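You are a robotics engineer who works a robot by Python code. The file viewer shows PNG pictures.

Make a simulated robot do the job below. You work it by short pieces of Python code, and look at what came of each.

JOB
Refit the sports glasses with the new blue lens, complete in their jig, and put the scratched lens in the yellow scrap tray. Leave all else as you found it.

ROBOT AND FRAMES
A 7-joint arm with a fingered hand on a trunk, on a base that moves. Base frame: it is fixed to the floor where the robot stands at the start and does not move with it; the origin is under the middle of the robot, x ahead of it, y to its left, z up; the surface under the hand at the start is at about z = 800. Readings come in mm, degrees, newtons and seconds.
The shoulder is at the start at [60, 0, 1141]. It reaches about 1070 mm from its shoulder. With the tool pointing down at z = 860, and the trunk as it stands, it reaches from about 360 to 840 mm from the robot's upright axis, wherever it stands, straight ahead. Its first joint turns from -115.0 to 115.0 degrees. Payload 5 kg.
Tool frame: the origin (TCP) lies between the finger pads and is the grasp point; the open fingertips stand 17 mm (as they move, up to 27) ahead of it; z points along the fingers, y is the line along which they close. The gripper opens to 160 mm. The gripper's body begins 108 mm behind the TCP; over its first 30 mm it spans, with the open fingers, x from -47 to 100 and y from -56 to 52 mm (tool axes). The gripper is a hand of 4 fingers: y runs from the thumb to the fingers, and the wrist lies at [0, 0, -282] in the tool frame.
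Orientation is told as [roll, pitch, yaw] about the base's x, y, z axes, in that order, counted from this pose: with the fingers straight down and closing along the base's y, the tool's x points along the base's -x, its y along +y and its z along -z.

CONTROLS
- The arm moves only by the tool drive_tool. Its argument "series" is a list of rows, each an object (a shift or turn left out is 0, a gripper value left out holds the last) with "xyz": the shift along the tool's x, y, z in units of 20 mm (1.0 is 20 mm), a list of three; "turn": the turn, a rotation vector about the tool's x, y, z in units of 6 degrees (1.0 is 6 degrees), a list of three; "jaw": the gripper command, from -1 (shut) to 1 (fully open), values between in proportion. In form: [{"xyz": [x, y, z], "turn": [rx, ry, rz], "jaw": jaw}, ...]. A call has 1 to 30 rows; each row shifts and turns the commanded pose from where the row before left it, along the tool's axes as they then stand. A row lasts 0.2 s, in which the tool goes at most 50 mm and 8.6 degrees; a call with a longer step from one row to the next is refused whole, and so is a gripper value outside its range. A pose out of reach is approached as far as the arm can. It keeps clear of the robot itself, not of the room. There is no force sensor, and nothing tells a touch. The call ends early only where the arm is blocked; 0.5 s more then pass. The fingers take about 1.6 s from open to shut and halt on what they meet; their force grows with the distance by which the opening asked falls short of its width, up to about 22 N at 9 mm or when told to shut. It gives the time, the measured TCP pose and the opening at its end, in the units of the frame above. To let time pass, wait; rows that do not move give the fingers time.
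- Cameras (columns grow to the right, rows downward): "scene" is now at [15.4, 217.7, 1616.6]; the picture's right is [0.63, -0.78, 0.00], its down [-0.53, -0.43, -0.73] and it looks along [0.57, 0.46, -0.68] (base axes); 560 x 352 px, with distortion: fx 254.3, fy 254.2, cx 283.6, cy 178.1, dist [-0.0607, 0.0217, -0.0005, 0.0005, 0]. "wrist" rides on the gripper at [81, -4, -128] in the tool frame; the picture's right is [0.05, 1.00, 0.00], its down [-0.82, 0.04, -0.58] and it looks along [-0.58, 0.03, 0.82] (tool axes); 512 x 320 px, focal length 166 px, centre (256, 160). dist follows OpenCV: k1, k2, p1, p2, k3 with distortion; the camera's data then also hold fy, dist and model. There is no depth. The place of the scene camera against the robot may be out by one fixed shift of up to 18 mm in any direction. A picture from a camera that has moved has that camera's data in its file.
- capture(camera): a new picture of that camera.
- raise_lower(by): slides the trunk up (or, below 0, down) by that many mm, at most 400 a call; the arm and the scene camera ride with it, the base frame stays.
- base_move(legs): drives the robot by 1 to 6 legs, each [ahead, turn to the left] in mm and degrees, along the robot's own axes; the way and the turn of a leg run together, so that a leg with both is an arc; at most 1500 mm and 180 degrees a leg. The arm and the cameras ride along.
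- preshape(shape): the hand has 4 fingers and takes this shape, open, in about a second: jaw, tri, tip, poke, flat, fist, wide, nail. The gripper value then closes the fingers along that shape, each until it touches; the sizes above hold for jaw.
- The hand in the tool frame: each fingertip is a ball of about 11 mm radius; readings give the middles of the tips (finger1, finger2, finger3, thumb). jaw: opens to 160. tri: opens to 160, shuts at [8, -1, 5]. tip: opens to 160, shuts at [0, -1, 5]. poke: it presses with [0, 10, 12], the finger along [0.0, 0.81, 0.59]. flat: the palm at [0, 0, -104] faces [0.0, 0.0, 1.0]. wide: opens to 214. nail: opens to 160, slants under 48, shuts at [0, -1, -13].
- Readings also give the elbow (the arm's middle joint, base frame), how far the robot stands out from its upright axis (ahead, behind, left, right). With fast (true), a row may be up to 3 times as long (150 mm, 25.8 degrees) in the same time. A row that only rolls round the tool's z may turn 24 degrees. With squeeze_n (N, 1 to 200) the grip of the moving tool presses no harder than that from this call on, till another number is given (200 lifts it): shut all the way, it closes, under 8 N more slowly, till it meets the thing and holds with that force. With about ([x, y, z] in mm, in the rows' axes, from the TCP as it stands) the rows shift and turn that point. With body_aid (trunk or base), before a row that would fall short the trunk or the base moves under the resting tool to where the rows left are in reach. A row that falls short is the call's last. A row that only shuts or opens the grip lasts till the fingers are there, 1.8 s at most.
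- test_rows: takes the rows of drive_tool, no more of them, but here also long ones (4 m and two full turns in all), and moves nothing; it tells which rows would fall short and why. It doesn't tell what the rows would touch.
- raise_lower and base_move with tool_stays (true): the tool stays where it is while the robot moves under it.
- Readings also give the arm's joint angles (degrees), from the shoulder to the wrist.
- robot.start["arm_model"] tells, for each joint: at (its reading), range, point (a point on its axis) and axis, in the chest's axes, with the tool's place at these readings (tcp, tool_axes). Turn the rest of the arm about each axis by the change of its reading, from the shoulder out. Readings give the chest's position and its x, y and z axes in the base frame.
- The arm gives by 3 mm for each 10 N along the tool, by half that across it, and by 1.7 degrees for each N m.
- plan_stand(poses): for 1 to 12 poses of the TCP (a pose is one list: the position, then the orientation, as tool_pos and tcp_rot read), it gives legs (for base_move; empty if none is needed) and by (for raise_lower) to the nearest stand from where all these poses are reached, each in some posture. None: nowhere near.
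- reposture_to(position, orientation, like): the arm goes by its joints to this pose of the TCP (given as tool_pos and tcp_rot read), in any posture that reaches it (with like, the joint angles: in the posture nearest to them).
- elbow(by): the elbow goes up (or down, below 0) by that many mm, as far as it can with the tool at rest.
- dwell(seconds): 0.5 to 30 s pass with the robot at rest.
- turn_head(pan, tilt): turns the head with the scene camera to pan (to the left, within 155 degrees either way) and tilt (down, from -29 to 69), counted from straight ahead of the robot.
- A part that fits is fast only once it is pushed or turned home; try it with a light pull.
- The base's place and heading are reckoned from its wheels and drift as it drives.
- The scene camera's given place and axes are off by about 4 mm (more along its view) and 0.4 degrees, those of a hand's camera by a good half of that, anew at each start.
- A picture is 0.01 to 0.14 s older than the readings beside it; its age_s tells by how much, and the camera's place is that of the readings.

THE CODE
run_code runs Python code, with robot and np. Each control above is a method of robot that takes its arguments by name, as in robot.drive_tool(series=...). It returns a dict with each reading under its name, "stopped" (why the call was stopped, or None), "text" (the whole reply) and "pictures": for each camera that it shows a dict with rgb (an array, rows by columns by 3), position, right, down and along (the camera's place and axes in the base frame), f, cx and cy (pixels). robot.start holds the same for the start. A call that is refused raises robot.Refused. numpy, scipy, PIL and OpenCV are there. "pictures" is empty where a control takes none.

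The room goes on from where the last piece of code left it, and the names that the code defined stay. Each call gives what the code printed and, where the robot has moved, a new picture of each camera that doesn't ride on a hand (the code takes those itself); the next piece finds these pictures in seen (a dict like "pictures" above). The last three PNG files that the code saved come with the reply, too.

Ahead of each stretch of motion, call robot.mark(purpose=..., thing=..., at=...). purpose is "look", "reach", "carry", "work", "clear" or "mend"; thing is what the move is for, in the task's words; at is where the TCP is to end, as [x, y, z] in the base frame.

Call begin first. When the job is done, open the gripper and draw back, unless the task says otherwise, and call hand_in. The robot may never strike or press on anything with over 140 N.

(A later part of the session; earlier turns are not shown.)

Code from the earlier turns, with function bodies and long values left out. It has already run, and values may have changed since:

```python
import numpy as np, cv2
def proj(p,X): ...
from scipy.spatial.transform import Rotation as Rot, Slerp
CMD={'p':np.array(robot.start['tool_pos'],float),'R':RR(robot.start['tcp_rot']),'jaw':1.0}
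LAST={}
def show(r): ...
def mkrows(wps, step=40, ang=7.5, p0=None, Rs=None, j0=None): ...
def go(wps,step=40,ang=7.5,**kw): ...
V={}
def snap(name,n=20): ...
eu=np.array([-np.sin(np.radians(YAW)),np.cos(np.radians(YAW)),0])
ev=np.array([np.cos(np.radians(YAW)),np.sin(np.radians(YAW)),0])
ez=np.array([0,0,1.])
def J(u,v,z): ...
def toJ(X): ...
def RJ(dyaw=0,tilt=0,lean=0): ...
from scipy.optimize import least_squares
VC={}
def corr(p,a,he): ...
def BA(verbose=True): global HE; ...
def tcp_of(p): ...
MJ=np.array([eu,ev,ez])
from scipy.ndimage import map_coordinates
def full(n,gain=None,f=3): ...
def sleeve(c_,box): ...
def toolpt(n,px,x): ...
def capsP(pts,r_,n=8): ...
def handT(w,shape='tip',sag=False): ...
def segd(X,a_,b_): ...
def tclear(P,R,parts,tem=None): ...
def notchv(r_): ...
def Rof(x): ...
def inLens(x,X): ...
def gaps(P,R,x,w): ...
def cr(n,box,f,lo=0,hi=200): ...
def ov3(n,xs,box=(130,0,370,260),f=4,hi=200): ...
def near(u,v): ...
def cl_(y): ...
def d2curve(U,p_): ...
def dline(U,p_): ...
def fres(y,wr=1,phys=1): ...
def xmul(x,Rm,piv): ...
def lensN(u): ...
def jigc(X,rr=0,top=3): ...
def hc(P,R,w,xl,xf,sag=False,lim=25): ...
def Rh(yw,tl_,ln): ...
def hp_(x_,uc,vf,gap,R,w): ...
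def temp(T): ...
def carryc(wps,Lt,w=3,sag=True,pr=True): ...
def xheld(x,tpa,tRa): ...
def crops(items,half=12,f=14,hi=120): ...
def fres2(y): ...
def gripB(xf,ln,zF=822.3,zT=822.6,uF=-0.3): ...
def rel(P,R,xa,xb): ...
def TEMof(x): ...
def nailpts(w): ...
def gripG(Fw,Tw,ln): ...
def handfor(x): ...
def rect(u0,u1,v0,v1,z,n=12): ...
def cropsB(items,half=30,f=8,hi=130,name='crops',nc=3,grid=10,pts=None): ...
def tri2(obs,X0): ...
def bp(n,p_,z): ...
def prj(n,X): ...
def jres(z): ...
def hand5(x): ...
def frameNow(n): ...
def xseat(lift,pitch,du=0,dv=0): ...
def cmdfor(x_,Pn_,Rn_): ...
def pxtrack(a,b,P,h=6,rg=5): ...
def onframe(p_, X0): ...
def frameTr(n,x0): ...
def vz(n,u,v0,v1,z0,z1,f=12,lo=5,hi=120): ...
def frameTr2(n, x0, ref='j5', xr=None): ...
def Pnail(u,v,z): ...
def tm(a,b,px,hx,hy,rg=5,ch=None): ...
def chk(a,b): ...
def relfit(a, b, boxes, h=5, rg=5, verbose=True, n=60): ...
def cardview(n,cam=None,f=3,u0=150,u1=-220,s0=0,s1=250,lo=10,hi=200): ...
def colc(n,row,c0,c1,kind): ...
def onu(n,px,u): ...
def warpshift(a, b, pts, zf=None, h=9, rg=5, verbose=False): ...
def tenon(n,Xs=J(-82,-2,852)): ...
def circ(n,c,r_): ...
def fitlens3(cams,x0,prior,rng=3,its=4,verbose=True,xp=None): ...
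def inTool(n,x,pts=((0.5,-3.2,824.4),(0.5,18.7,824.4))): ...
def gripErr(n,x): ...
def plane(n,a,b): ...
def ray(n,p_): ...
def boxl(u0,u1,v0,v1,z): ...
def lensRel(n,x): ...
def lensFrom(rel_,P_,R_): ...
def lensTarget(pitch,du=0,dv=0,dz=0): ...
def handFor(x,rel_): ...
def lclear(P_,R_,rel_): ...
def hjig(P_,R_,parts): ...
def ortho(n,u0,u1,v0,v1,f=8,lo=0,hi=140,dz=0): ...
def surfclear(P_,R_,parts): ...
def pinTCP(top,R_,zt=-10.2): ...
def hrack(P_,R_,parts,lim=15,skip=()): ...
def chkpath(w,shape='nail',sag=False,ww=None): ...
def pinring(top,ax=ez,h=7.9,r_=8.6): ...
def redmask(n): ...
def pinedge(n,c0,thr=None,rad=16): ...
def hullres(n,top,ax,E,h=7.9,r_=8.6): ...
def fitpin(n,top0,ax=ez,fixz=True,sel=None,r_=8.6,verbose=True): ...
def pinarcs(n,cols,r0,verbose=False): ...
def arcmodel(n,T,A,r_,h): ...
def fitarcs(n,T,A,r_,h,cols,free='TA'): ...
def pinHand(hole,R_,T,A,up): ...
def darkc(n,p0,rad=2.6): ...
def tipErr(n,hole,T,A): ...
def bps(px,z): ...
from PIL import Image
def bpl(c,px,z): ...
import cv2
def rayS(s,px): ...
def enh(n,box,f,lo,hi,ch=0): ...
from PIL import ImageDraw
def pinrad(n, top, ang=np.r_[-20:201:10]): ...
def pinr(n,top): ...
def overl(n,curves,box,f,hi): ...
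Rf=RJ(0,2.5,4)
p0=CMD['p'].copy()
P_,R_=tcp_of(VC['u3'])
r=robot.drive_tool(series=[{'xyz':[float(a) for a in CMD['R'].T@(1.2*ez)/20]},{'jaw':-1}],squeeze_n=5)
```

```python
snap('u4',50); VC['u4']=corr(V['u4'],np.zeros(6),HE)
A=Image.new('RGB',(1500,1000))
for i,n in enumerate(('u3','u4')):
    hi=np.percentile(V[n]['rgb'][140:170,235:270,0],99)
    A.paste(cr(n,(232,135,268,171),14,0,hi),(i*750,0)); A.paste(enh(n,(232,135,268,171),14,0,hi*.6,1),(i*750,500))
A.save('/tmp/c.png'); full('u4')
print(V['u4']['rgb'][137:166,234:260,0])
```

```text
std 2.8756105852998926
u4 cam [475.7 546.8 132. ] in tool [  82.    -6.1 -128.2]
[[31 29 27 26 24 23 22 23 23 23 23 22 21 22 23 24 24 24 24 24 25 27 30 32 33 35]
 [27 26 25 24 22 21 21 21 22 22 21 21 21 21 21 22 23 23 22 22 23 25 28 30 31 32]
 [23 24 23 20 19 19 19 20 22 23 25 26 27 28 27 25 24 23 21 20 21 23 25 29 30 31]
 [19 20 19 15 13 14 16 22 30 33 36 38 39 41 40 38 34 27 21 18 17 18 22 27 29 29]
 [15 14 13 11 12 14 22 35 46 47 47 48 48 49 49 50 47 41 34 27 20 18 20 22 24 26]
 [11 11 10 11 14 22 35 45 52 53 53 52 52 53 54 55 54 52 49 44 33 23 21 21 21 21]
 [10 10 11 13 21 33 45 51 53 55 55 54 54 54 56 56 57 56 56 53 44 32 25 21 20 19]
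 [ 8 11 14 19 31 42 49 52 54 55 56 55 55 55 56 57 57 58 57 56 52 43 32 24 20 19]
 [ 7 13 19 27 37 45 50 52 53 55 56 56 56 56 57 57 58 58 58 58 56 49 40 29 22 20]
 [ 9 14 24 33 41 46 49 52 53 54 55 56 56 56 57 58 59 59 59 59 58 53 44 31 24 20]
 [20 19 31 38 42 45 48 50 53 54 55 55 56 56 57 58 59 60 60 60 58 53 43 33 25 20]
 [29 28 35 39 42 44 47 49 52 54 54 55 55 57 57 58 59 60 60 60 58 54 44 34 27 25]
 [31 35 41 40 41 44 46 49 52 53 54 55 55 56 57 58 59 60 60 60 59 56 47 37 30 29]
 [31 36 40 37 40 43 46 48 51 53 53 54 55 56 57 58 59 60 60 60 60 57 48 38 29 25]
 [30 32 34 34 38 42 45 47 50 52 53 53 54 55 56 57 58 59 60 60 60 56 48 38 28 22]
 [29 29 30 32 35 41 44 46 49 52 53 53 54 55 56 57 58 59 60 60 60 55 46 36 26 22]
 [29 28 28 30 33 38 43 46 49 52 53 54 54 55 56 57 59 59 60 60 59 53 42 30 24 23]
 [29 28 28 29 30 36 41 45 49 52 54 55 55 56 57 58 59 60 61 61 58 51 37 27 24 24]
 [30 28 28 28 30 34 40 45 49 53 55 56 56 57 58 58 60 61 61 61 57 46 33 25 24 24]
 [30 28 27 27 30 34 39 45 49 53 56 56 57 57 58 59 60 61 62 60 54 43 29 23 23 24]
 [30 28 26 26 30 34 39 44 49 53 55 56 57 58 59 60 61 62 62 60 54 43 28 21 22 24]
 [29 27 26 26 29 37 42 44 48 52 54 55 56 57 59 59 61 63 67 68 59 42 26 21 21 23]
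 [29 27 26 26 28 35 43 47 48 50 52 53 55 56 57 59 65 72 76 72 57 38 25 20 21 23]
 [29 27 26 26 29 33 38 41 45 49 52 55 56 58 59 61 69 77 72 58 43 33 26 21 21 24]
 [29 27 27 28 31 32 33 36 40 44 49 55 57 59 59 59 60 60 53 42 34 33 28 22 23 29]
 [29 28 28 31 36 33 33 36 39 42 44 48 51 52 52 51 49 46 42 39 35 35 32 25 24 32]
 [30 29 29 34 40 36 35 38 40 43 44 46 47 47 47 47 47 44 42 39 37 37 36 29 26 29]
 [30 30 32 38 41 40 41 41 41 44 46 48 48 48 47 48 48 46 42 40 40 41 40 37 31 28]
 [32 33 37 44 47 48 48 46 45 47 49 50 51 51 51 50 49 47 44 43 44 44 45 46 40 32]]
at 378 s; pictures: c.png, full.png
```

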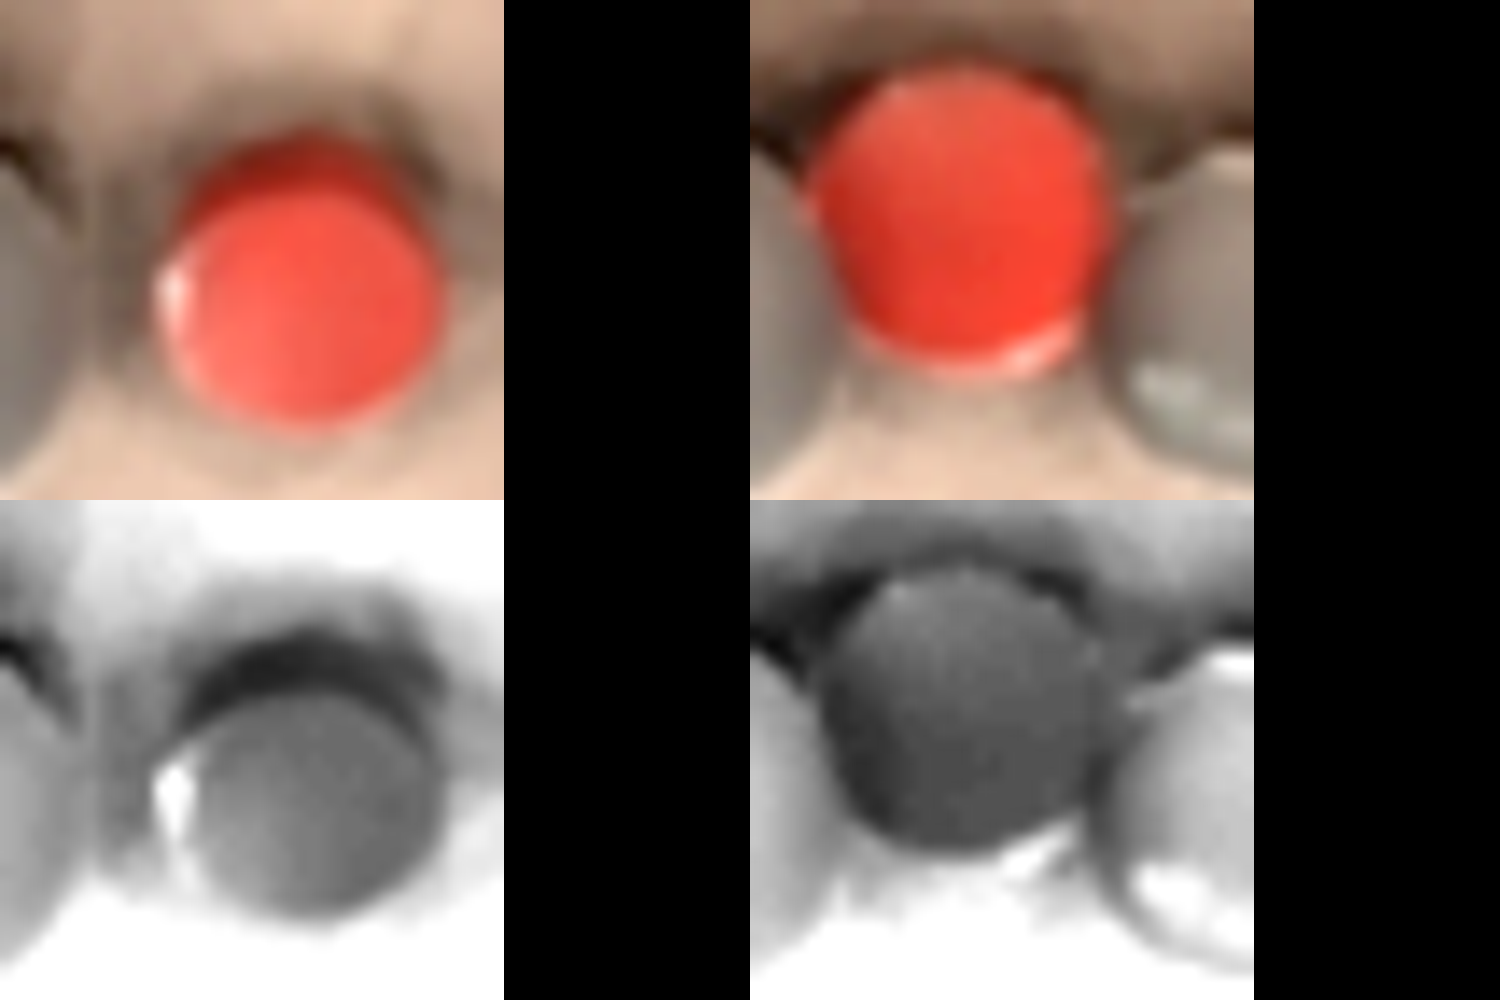

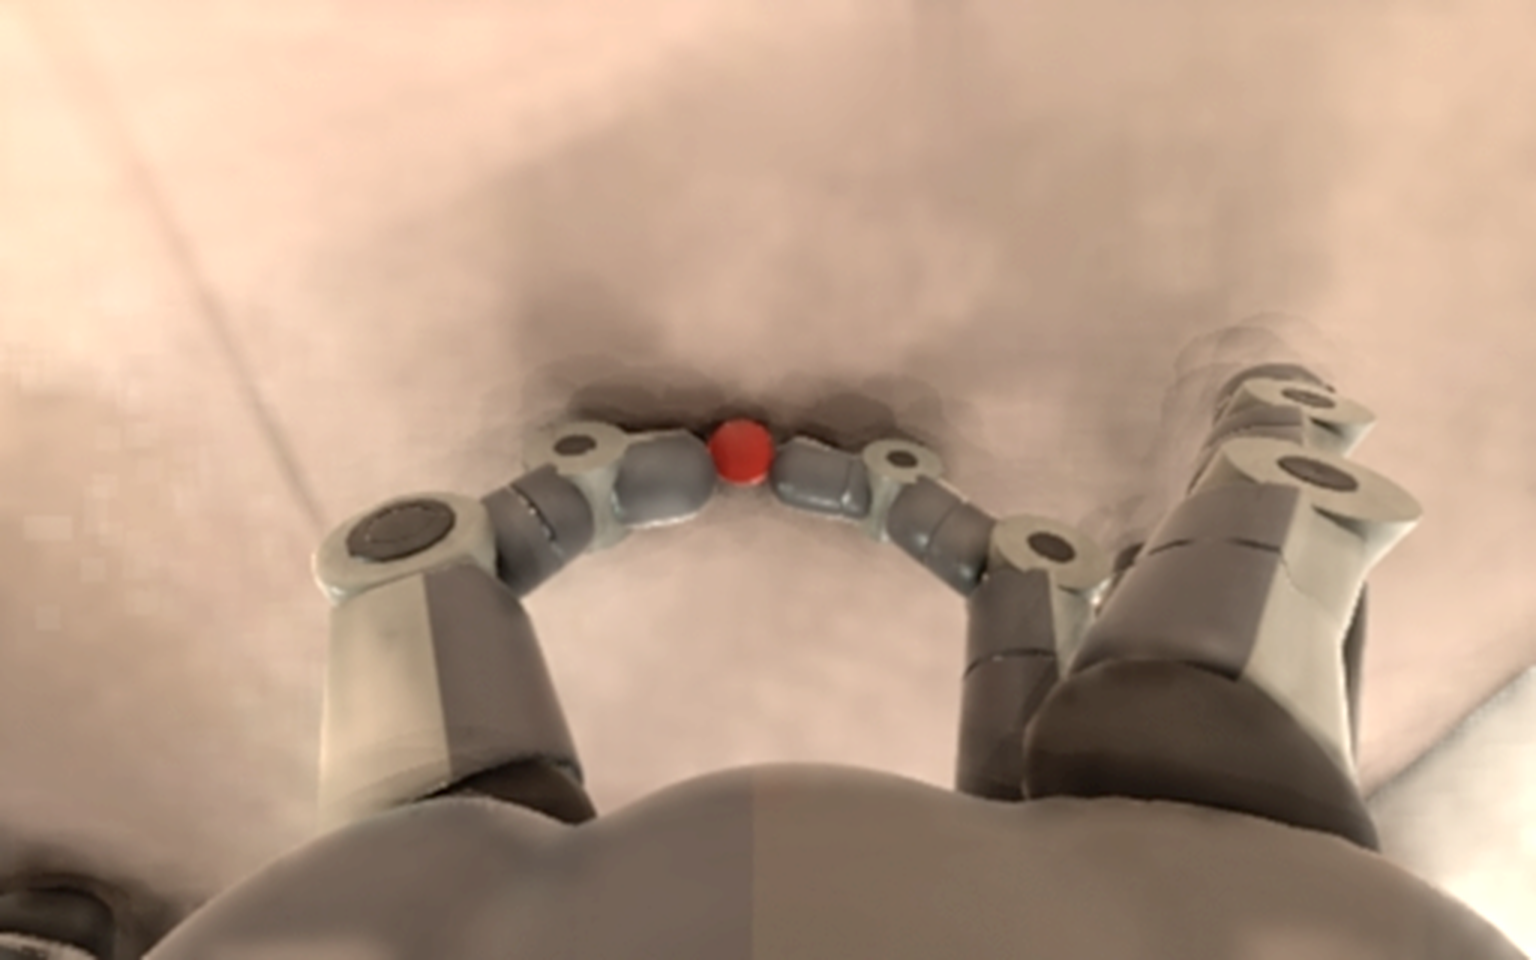

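```python
robot.mark(purpose='mend',thing='red pin',at=[float(a) for a in CMD['p']+2*ez])
up=[float(a) for a in CMD['R'].T@(1.0*ez)/20]
r=robot.drive_tool(series=[{'jaw':16/80-1},{'jaw':22/80-1},{'jaw':28/80-1,'xyz':up},{'jaw':34/80-1,'xyz':up}],squeeze_n=12); CMD['jaw']=34/80-1; CMD['p']=CMD['p']+2*ez; show(r)
snap('u5',40); VC['u5']=corr(V['u5'],np.zeros(6),HE); cr('u5',(216,115,296,185),14,0,110).save('/tmp/c.png')
```

```text
t 379.7 pos [502.3, 478.0, -1.6] rot [2.4, 4.1, -77.6] w 33.6 stop None | cmd [503.2 476.7  -4.2] [  2.5   4.  -77.8]
  tips [[29.3, 122.0, -13.1], [0.2, 25.0, -12.0], [-29.6, 119.0, -9.8], [-0.1, -31.8, -14.4]] q [-41.7, 59.5, 7.0, 82.0, -17.3, 40.3, 27.9] chest [0.2, -0.5, 397.5]
std 2.918896283846746
u5 cam [475.2 546.6 132. ] in tool [  82.2   -6.4 -128.4]
at 380 s; pictures: scene, c.png
```

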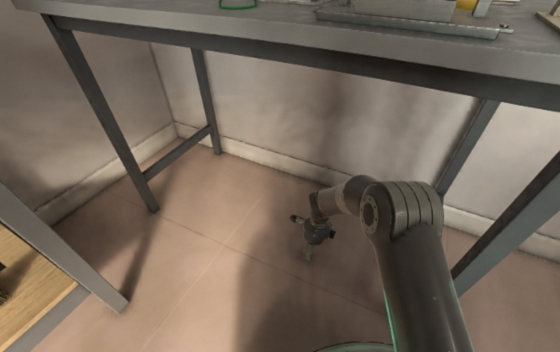

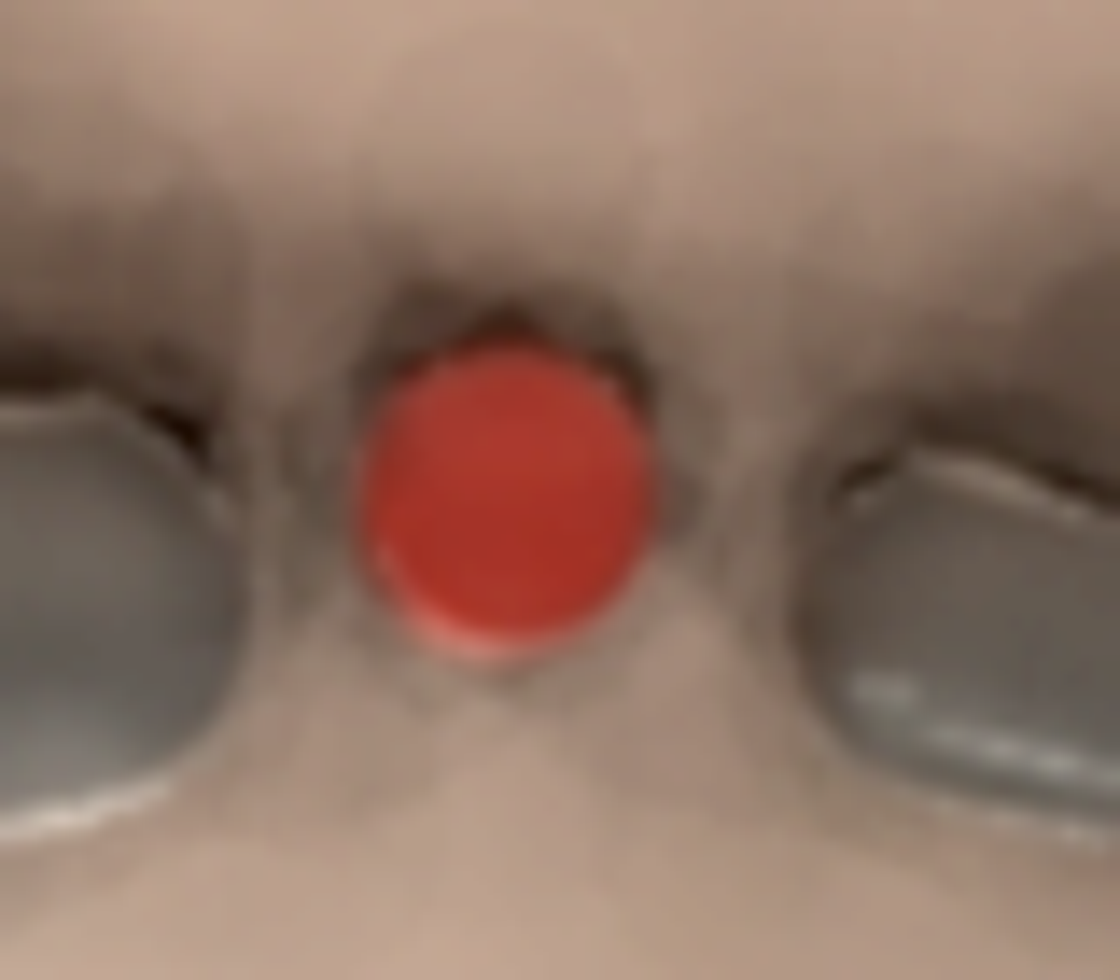

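```python
def rededge(n,c0,rad=15,N=48):
    im=(V[n]['rgb'].astype(float)/255)**2.2; s=np.arange(3,rad,.05); E=[]
    for t in np.linspace(0,2*np.pi,N,endpoint=False):
        U=np.array(c0)+s[:,None]*[np.cos(t),np.sin(t)]
        ch=[map_coordinates(im[...,k],[U[:,1],U[:,0]],order=1) for k in range(3)]
        k=ch[0][-15:].mean()/ch[1][-15:].mean(); m=ch[0]-k*ch[1]; g=-(m[20:]-m[:-20]); j=g.argmax()
        lo=max(0,j-30); half=m[lo:j+1].mean()*.5; jj=lo+np.argmax(m[lo:]<half); E.append(U[jj])
    return np.array(E)
E=rededge('u5',(252,150.5)); el=cv2.fitEllipse(E.astype('float32')); print(el)
E3=rededge('u3',(253.5,155.5)); print(cv2.fitEllipse(E3.astype('float32')))
P5,R5=tcp_of(VC['u5']); print(toJ(P5).round(1))
c=VC['u5']; d=c['along']+c['right']*(el[0][0]-c['cx'])/c['f']+c['down']*(el[0][1]-c['cy'])/c['f']; d/=np.linalg.norm(d)
print('view dir (J)',(MJ@-d).round(3),np.degrees(np.arccos(-d[2])).round(1))
for hz in (11.5,13,14.5):
    T=c['position']+d*(P5[2]+hz-c['position'][2])/d[2]; print(hz,toJ(T).round(1),((T-P5)@R5).round(1),'dia',(el[1][0]*((T-c['position'])@c['along'])/c['f']).__round__(1))
im=cr('u5',(236,135,268,167),25,0,90); dd=ImageDraw.Draw(im)
for e in E: x,y=(e-[236,135]+.5)*25; dd.ellipse([x-2,y-2,x+2,y+2],fill=(0,255,255))
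im.save('/tmp/c.png')
```

```text
((251.6600799560547, 150.68174743652344), (21.244962692260742, 21.978775024414062), 0.6458961367607117)
((253.2545623779297, 156.7036590576172), (18.218442916870117, 19.79178237915039), 91.34022521972656)
[117.   99.1  -1.9]
view dir (J) [ 0.469 -0.041  0.882] 28.1
11.5 [123.3  95.2   9.6] [  7.2  -3.3 -11.2] dia 17.7
13 [124.1  95.2  11.1] [  8.1  -3.3 -12.6] dia 17.5
14.5 [124.9  95.1  12.6] [  9.   -3.3 -14. ] dia 17.3
at 380 s; pictures: c.png
```

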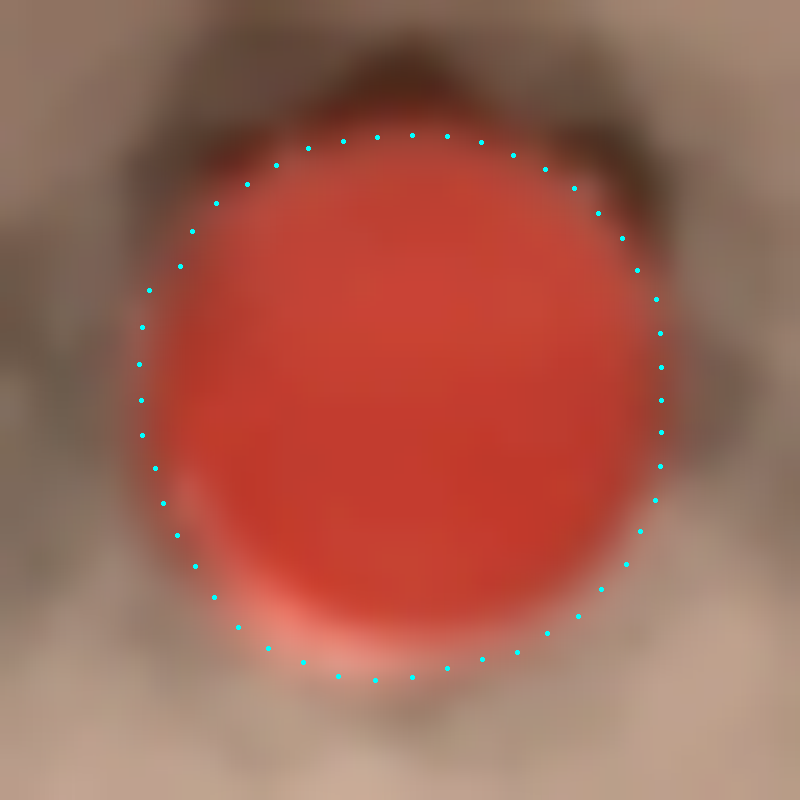

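```python
T5=c['position']+d*(P5[2]+13-c['position'][2])/d[2]
offC=CMD['p']-P5      # commanded minus actual (camera based)
print((MJ@offC).round(1))
Rl=RJ(-6,4.5,-24); Pl=pinTCP(T5,Rl,-10.4+8)+offC; print(toJ(Pl-offC))
sl=Slerp([0,1],Rot.from_matrix([CMD['R'],Rl])); p0=CMD['p'].copy()
w=[(p0+(Pl-p0)*f+ez*h_,sl(g).as_matrix(),None,50) for f,g,h_ in [(.15,.08,3),(.4,.3,3),(.65,.55,2),(.85,.78,1),(.96,.93,0),(1,1,0)]]
rows,_,_,_=mkrows(w,ang=8.5); print(len(rows),robot.test_rows(series=rows)['text'])
for P_,R_,*_ in w:
    Pa=P_-offC; tips=[Pa+R_@np.array(t) for t in LAST['fingertips']]; print(toJ(Pa).round(1),[round(t[2]-11+1.9,1) for t in tips],((T5-Pa)@R_).round(1))
```

```text
[-2.1  3.2 -2.3]
[122.94363015  96.83547374   9.08591597]
6 every row is in reach
fingertips at the last pose, as now bent (base frame): [[618.0, 530.0, 19.0], [523.0, 492.0, 21.0], [617.0, 473.0, 39.0], [467.0, 487.0, 19.0]]
[117.9  98.7   2.8] [np.float64(13.1), np.float64(6.8), np.float64(7.9), np.float64(6.6)] [ 6.5 -3.2 -8.3]
[119.4  98.2   5.5] [np.float64(13.1), np.float64(9.6), np.float64(14.2), np.float64(9.2)] [ 4.2 -2.9 -6.1]
[120.9  97.6   7.3] [np.float64(12.1), np.float64(11.3), np.float64(20.3), np.float64(10.5)] [ 2.2 -2.4 -4.6]
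[122.   97.2   8.4] [np.float64(10.9), np.float64(12.3), np.float64(25.6), np.float64(10.9)] [ 0.9 -2.  -3.3]
[122.7  96.9   8.6] [np.float64(9.8), np.float64(12.4), np.float64(28.5), np.float64(10.5)] [ 0.1 -1.7 -2.9]
[122.9  96.8   9.1] [np.float64(9.6), np.float64(12.8), np.float64(30.2), np.float64(10.6)] [ 0.  -1.6 -2.4]
at 380 s; pictures: scene
```

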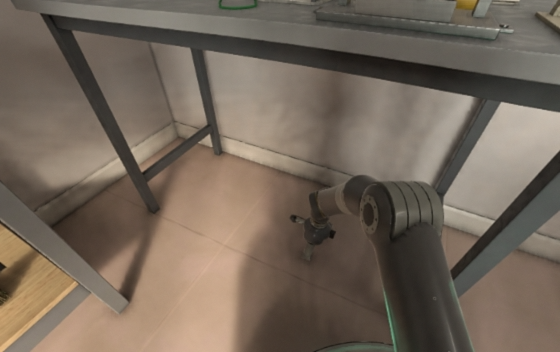

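```python
robot.mark(purpose='reach',thing='red pin',at=[float(a) for a in Pl])
r=go(w,ang=8.5); print(r['elbow'])
snap('u6',50); VC['u6']=corr(V['u6'],np.zeros(6),HE); cr('u6',(216,115,296,185),14,0,110).save('/tmp/c.png'); full('u6')
P_,R_=tcp_of(VC['u6']); print('tcp by cam',toJ(P_).round(1),'reading-cmd',(MJ@(V['u6']['tp']-CMD['p'])).round(1))
```

```text
t 381.4 pos [498.4, 484.2, 7.7] rot [5.2, -23.9, -86.1] w 35.2 stop None | cmd [499.8 482.1   6.7] [  4.9 -23.9 -86. ]
  tips [[29.2, 124.6, -15.2], [-0.7, 28.9, -11.3], [-29.7, 125.3, -15.2], [-0.5, -30.4, -13.9]] q [-60.3, 73.9, -10.0, 53.4, -33.0, 82.0, 32.4] chest [0.3, -0.4, 397.6]
[256.4, 329.4, 465.9]
std 3.0916168498459573
u6 cam [473.6 609.   91.6] in tool [  81.4   -4.6 -128.8]
tcp by cam [123.2  97.8   7.9] reading-cmd [ 2.3 -0.9  1. ]
at 381 s; pictures: scene, c.png, full.png
```

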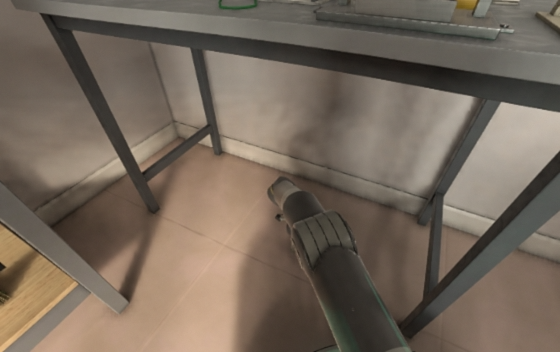

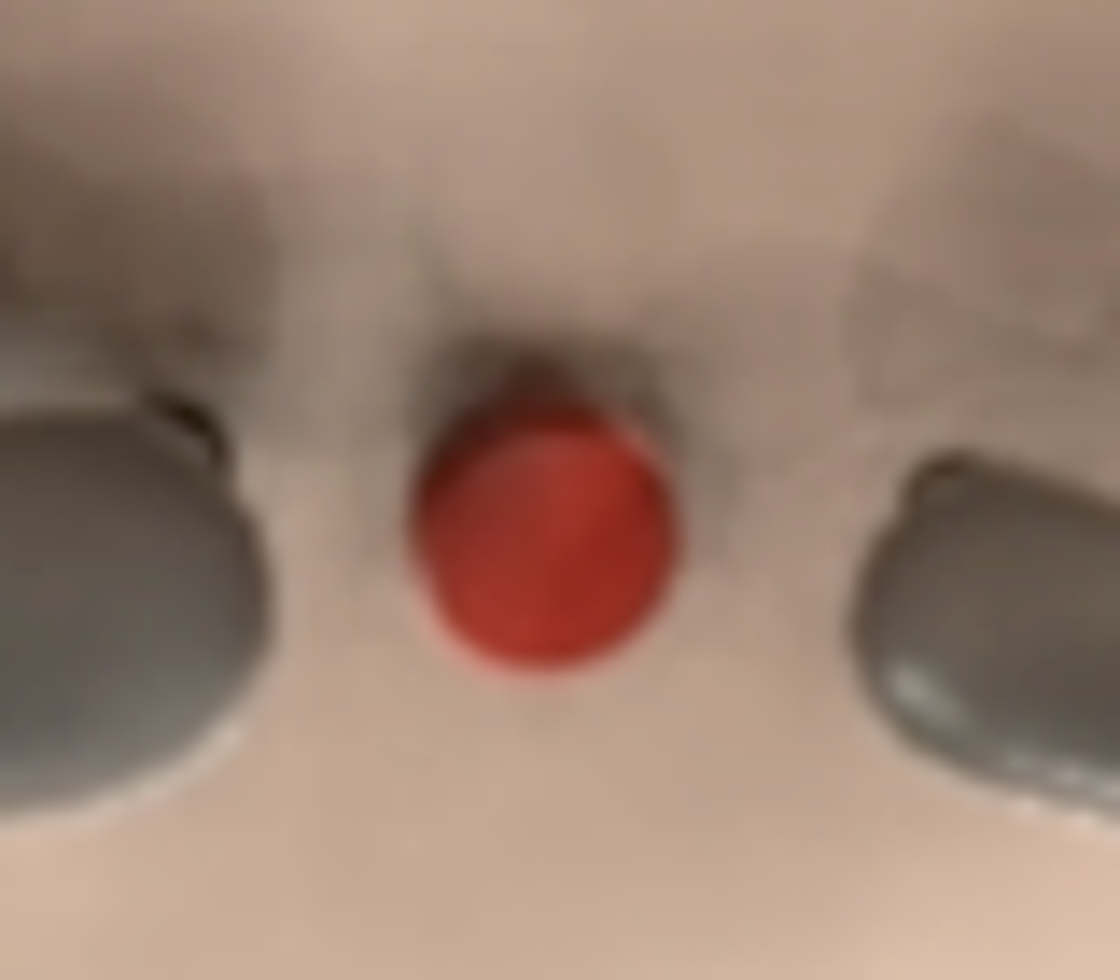

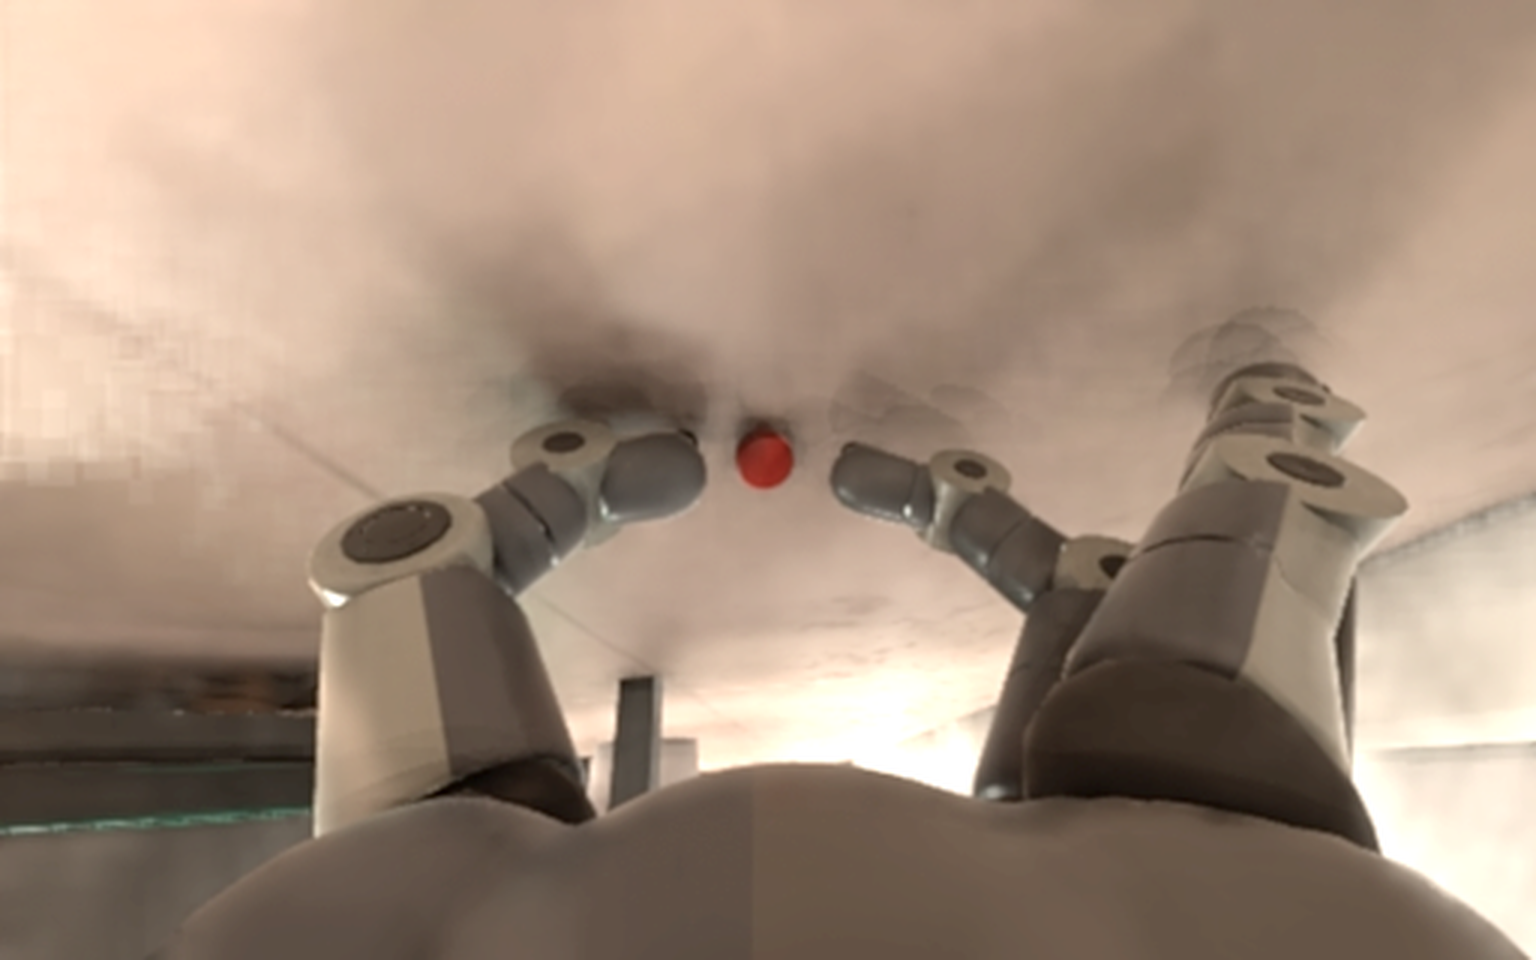

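```python
E6=rededge('u6',(254.5,153)); print(cv2.fitEllipse(E6.astype('float32')))
from scipy.spatial import ConvexHull
def axJ(th,az): th,az=np.radians([th,az]); return np.sin(th)*(np.cos(az)*eu+np.sin(az)*ev)+np.cos(th)*ez
def res(x):
    T=J(*x[:3]); A_=axJ(x[3],x[4])
    return np.r_[hullres('u5',T+x[5]*ev,A_,E,8.5,x[6]),hullres('u6',T,A_,E6,8.5,x[6]),x[5]*.05]
s=least_squares(res,[124,95,11,33,0,0,8.4],loss='soft_l1',f_scale=.3); print(s.x.round(2),np.sqrt((s.fun**2).mean()))
T6=J(*s.x[:3]); A6=axJ(*s.x[3:5]); P6,R6=tcp_of(VC['u6']); print('in tool',((T6-P6)@R6).round(1),(A6@R6).round(3))
A=Image.new('RGB',(1500,1400))
for i,n in enumerate(('u5','u6')):
    T=T6+(s.x[5]*ev if i==0 else 0); cc=proj(VC[n],T)[0].astype(int); box=(cc[0]-14,cc[1]-14,cc[0]+14,cc[1]+14)
    A.paste(overl(n,pinring(T,A6,8.5,s.x[6]),box,25,90),(i*750,0)); A.paste(enh(n,box,25,20,np.percentile(V[n]['rgb'][cc[1]-5:cc[1]+5,cc[0]-5:cc[0]+5,0],99)*1.1),(i*750,700))
A.save('/tmp/c.png')
```

```text
((254.65159606933594, 154.24072265625), (18.18722152709961, 21.391401290893555), 68.26880645751953)
[127.74  96.55  14.91  51.85 -13.27  -2.16   8.13] 0.4777178574132127
in tool [ 1.1 -1.1 -8.3] [ 0.418 -0.21  -0.884]
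at 381 s; pictures: c.png
```

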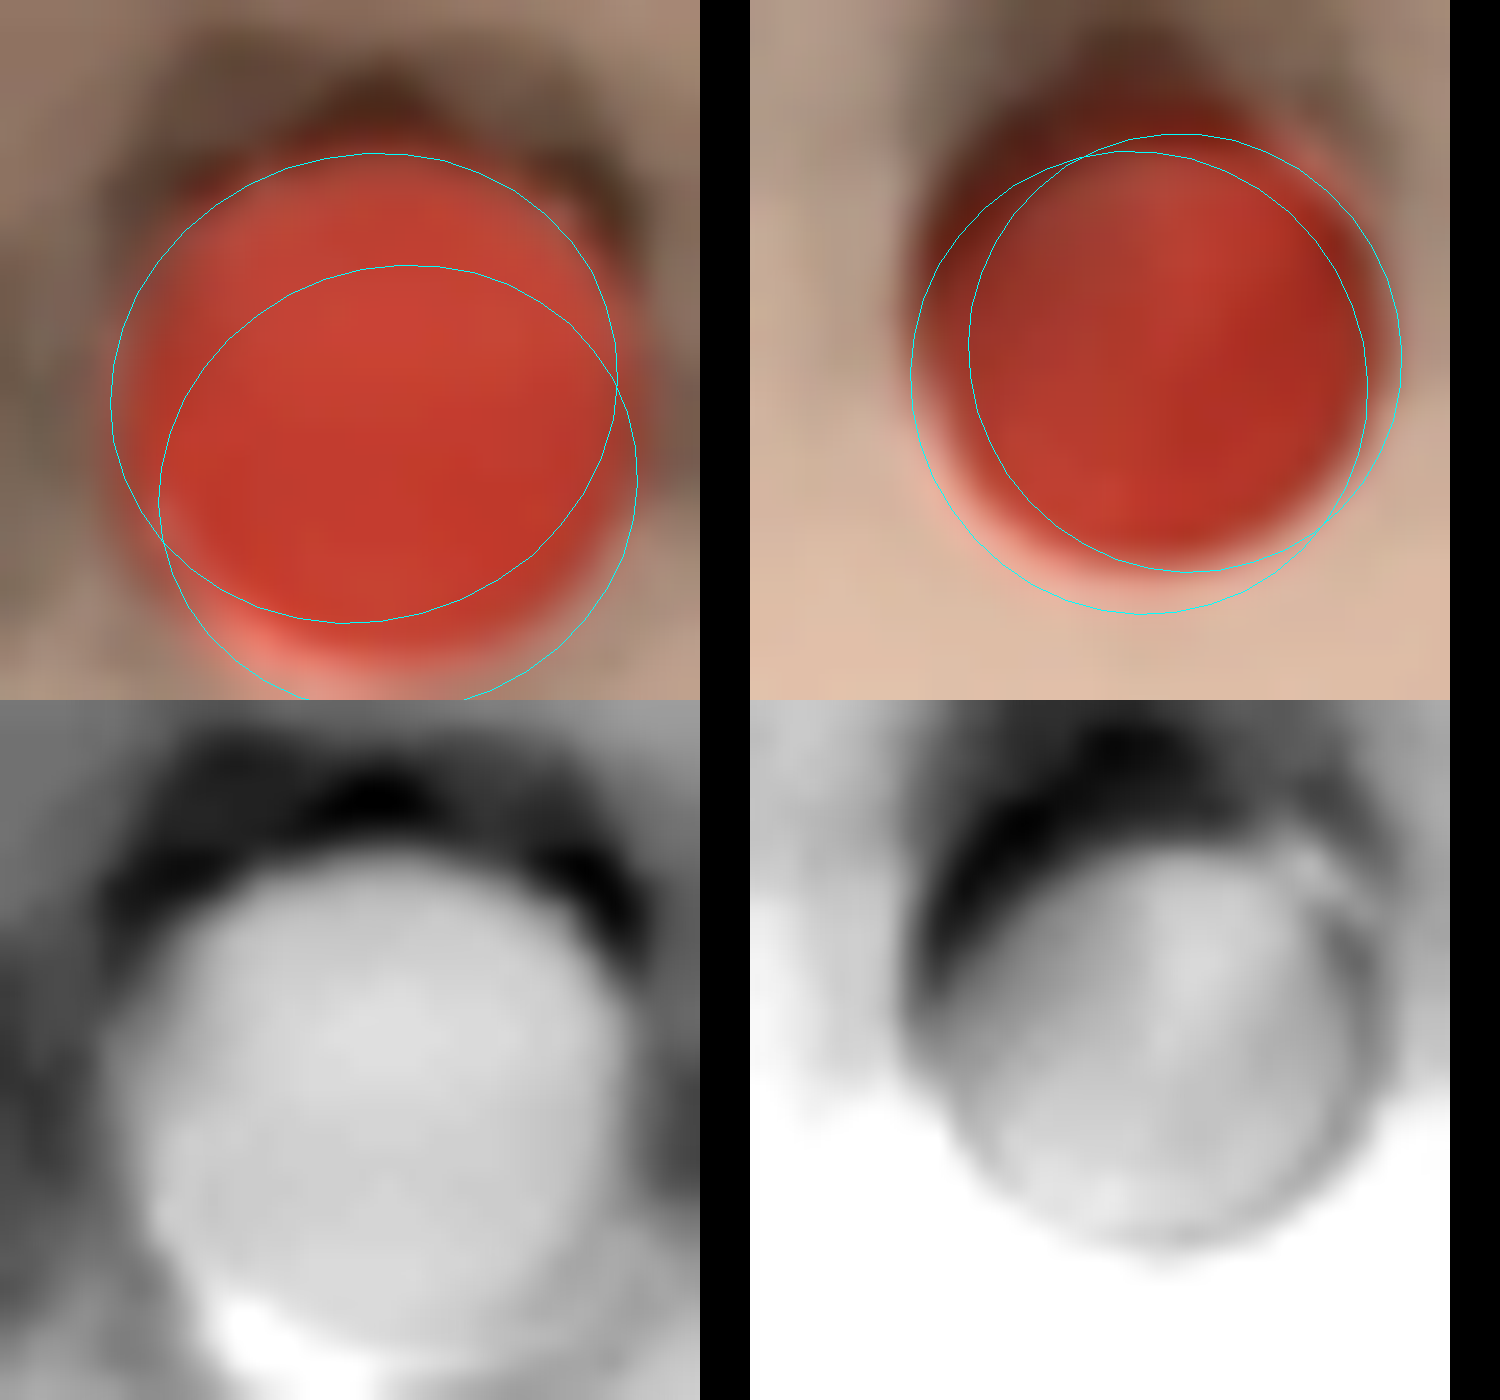

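```python
def lum(n): return V[n]['rgb'].astype(float)@[.3,.59,.11]
A=Image.new('RGB',(1500,1400))
for i,(n,box) in enumerate((('u5',(238,137,266,165)),('u6',(241,138,269,166)))):
    L=lum(n)[box[1]:box[3],box[0]:box[2]]; 
    a=np.clip((np.log(L)-np.log(L.min()))/(np.log(L.max())-np.log(L.min())),0,1)
    A.paste(Image.fromarray((a*255).astype('uint8')).resize((700,700),Image.BICUBIC).convert('RGB'),(i*750,0))
    Lu=np.array(Image.fromarray(np.log(L).astype('float32')).resize((700,700),Image.BICUBIC)); from scipy.ndimage import gaussian_gradient_magnitude as ggm
    g=ggm(Lu,6); A.paste(Image.fromarray((np.clip(g/g.max()*1.6,0,1)*255).astype('uint8')).convert('RGB'),(i*750,700))
A.save('/tmp/c.png')
```

```text
at 381 s; pictures: c.png
```

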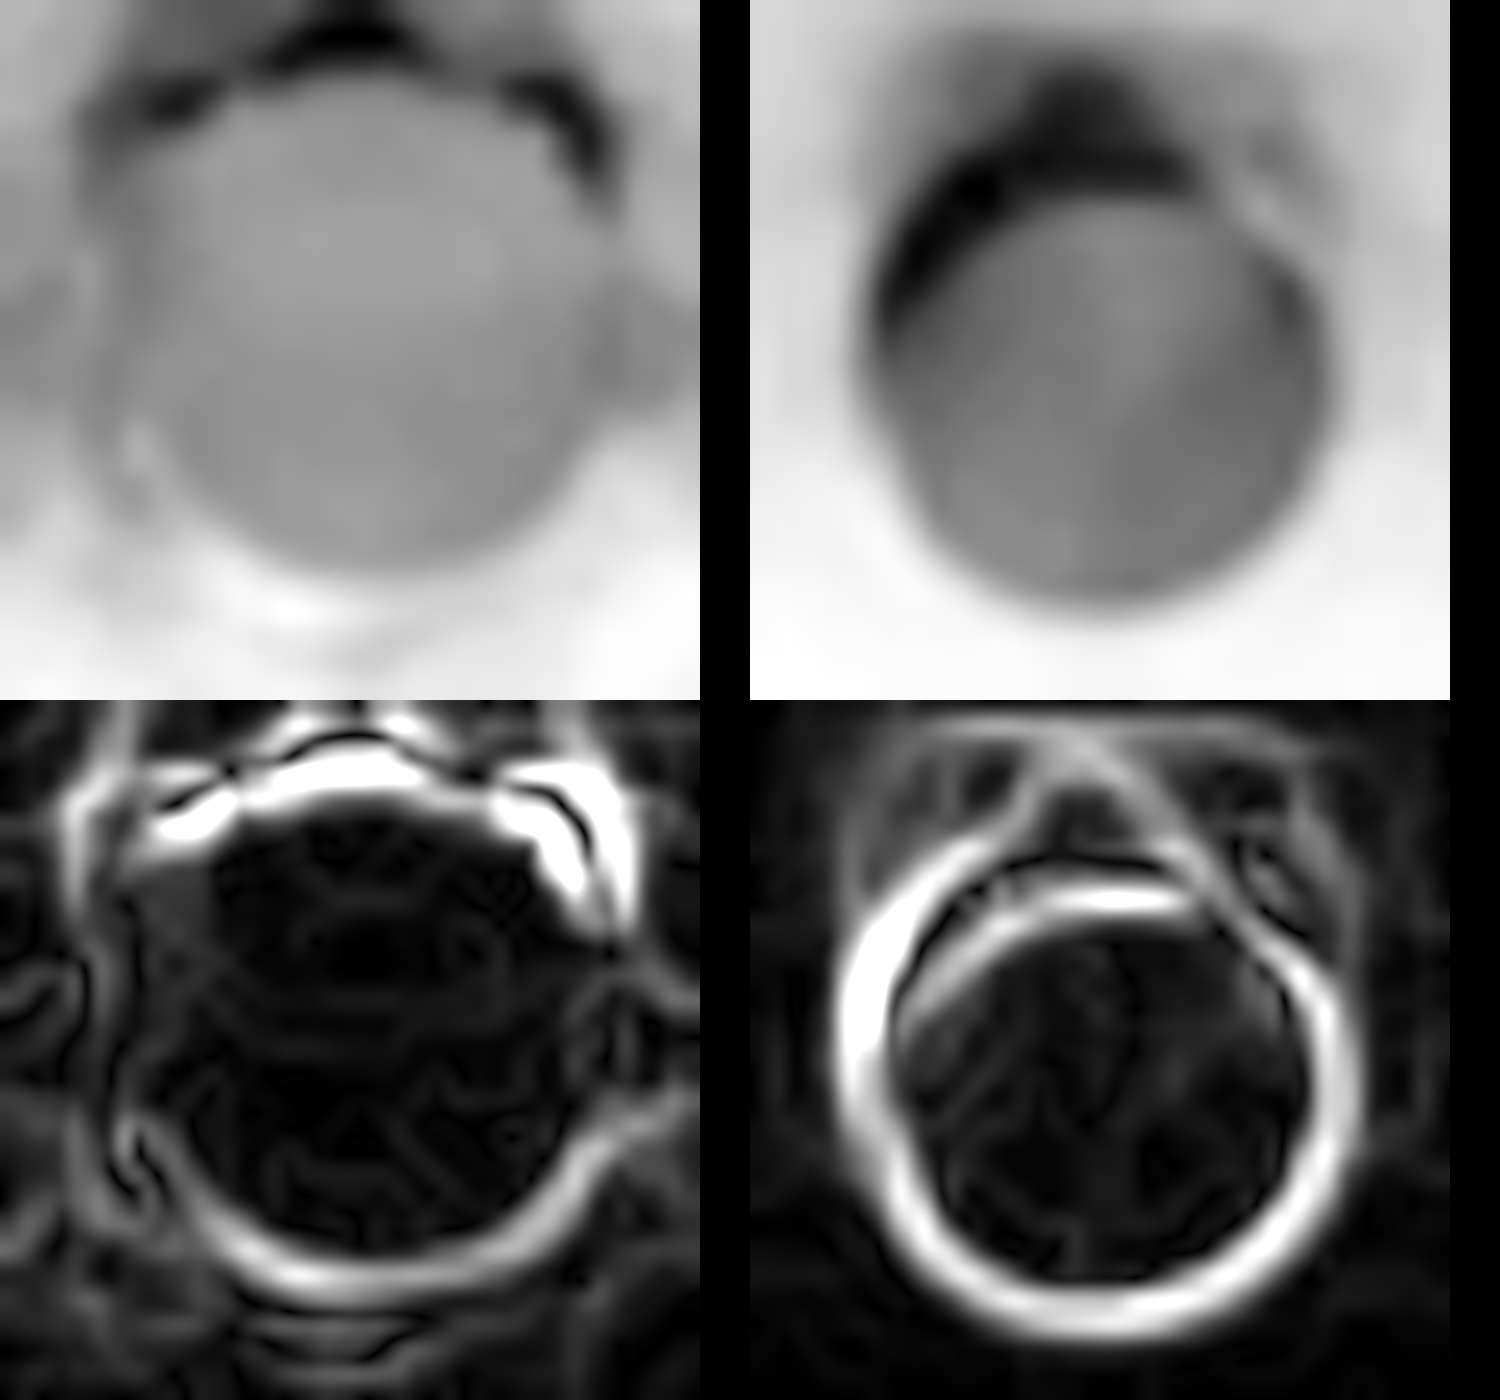

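```python
T6=tri2([('u5',(252.3,149.6)),('u6',(255.1,153.6))],T5)
c=VC['u6']; px=(255.1,153.6); d=c['along']+c['right']*(px[0]-c['cx'])/c['f']+c['down']*(px[1]-c['cy'])/c['f']; d/=np.linalg.norm(d)
T6=c['position']+d*((T6-c['position'])@d); print('top',toJ(T6).round(1),'in tool',((T6-P6)@R6).round(1))
A6=-d+np.tan(np.radians(19))*c['down']+np.tan(np.radians(8))*c['right']; A6/=np.linalg.norm(A6); print('axis J',(MJ@A6).round(3),'tilt',np.degrees(np.arccos(A6[2])).round(1),'tool',(A6@R6).round(3))
A=Image.new('RGB',(1500,700))
for i,(n,box) in enumerate((('u5',(238,137,266,165)),('u6',(241,138,269,166)))):
    A.paste(overl(n,pinring(T6+(-1.5*ev if i==0 else 0),A6,8.5,8.1),box,25,90),(i*750,0))
A.save('/tmp/c.png')
print('want',(ez@RJ(-1,1.5,9)).round(3))
for dy,ti,le in [(-12,6,-28),(-16,6,-28),(-16,6,-29),(-20,6,-29)]: print(dy,ti,le,(A6@RJ(dy,ti,le)).round(3))
```

```text
[125.4  96.5  12. ] [ 1.1  0.2 -1.2 -0.1]
top [125.3  97.6  12.1] in tool [ 0.2 -0.1 -4.7]
axis J [0.611 0.124 0.782] tilt 38.6 tool [ 0.252  0.122 -0.96 ]
want [ 0.156  0.026 -0.987]
-12 6 -28 [ 0.185  0.076 -0.98 ]
-16 6 -28 [ 0.181  0.033 -0.983]
-16 6 -29 [ 0.164  0.033 -0.986]
-20 6 -29 [ 0.158 -0.01  -0.987]
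at 381 s; pictures: c.png
```

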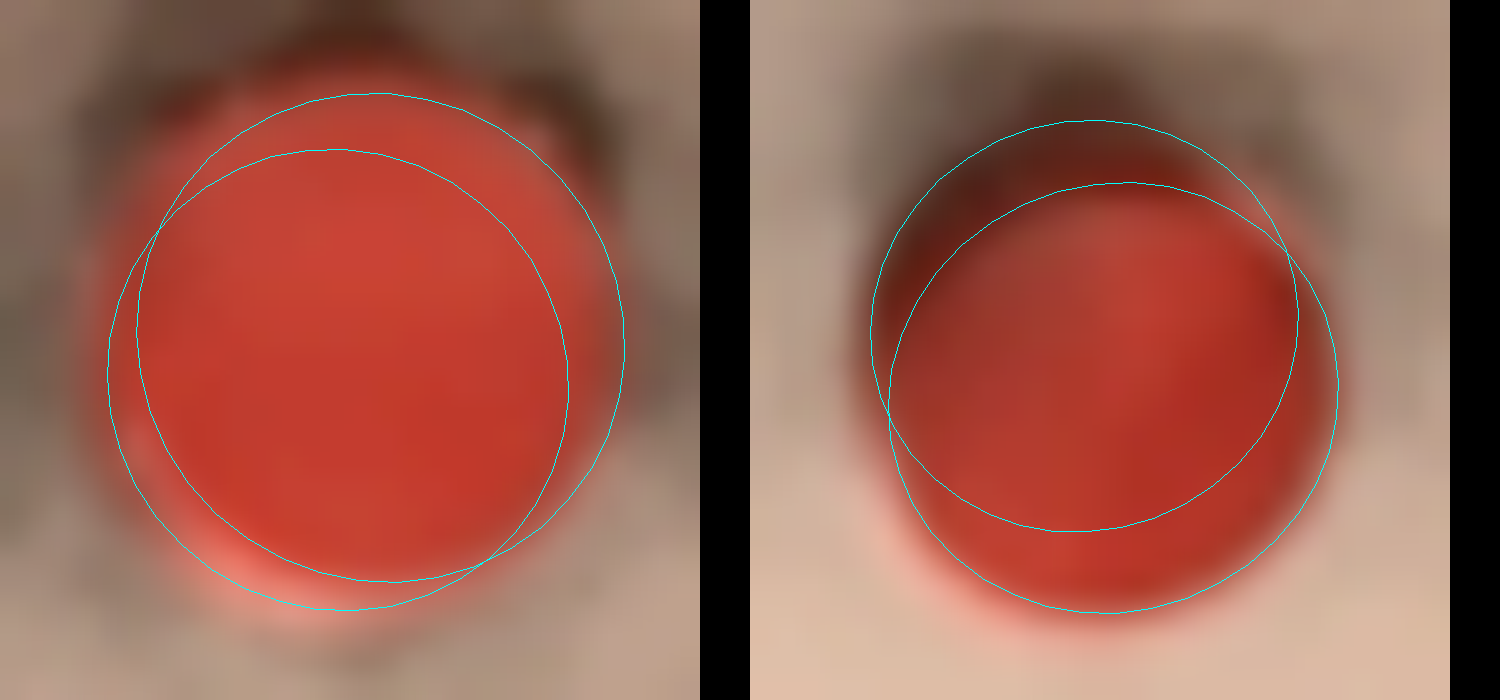

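```python
Rg=RJ(-16,6,-29); offC=CMD['p']-P6; print((MJ@offC).round(1))
Pg=T6-Rg@np.array([0.4,-1.6,-9.8]); print(toJ(Pg).round(1))
sl=Slerp([0,1],Rot.from_matrix([CMD['R'],Rg])); p0=CMD['p'].copy(); Pc=Pg+offC
w=[(p0+(Pc-p0)*f,sl(g).as_matrix(),j/80-1,50) for f,g,j in [(0,.35,33),(.2,.7,32),(.5,.93,31),(.8,1,30),(1,1,30)]]
rows,_,_,_=mkrows(w,ang=8.5); t=robot.test_rows(series=rows)['text']; print(t)
if 'every row is in reach' in t:
    robot.mark(purpose='reach',thing='red pin',at=[float(a) for a in Pc])
    r=go(w,ang=8.5)
    snap('u7',50); VC['u7']=corr(V['u7'],np.zeros(6),HE); cr('u7',(216,115,296,185),14,0,110).save('/tmp/c.png')
    P_,R_=tcp_of(VC['u7']); print('tcp by cam',toJ(P_).round(1),'reading-cmd',(MJ@(V['u7']['tp']-CMD['p'])).round(1),'pin in tool',((T6-P_)@R_).round(1))
    cc=proj(VC['u7'],T6)[0].astype(int); overl('u7',pinring(T6,A6,8.5,8.1),(cc[0]-16,cc[1]-16,cc[0]+16,cc[1]+16),25,90).save('/tmp/d.png'); print(cc)
```

```text
[-2.3  2.2 -1.2]
[119.7  98.5   3.9]
every row is in reach
fingertips at the last pose, as now bent (base frame): [[626.0, 506.0, 16.0], [527.0, 485.0, 18.0], [620.0, 454.0, 45.0], [470.0, 490.0, 13.0]]
t 382.8 pos [500.6, 481.5, 4.7] rot [6.8, -28.7, -97.0] w 29.5 stop None | cmd [501.2 478.9   2.8] [  6.9 -28.8 -97.3]
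  tips [[29.2, 124.6, -15.2], [0.2, 25.5, -11.3], [-29.5, 117.6, -7.8], [0.1, -28.3, -14.3]] q [-60.0, 82.8, -13.7, 37.3, -36.0, 99.6, 32.0] chest [0.3, -0.4, 397.6]
std 3.4008526141349296
u7 cam [496.9 614.8  76.5] in tool [  81.2   -4.8 -127.8]
tcp by cam [119.7  99.2   4. ] reading-cmd [ 2.7 -0.1  1.9] pin in tool [ 0.2 -2.3 -9.7]
[252 156]
at 383 s; pictures: scene, c.png, d.png
```

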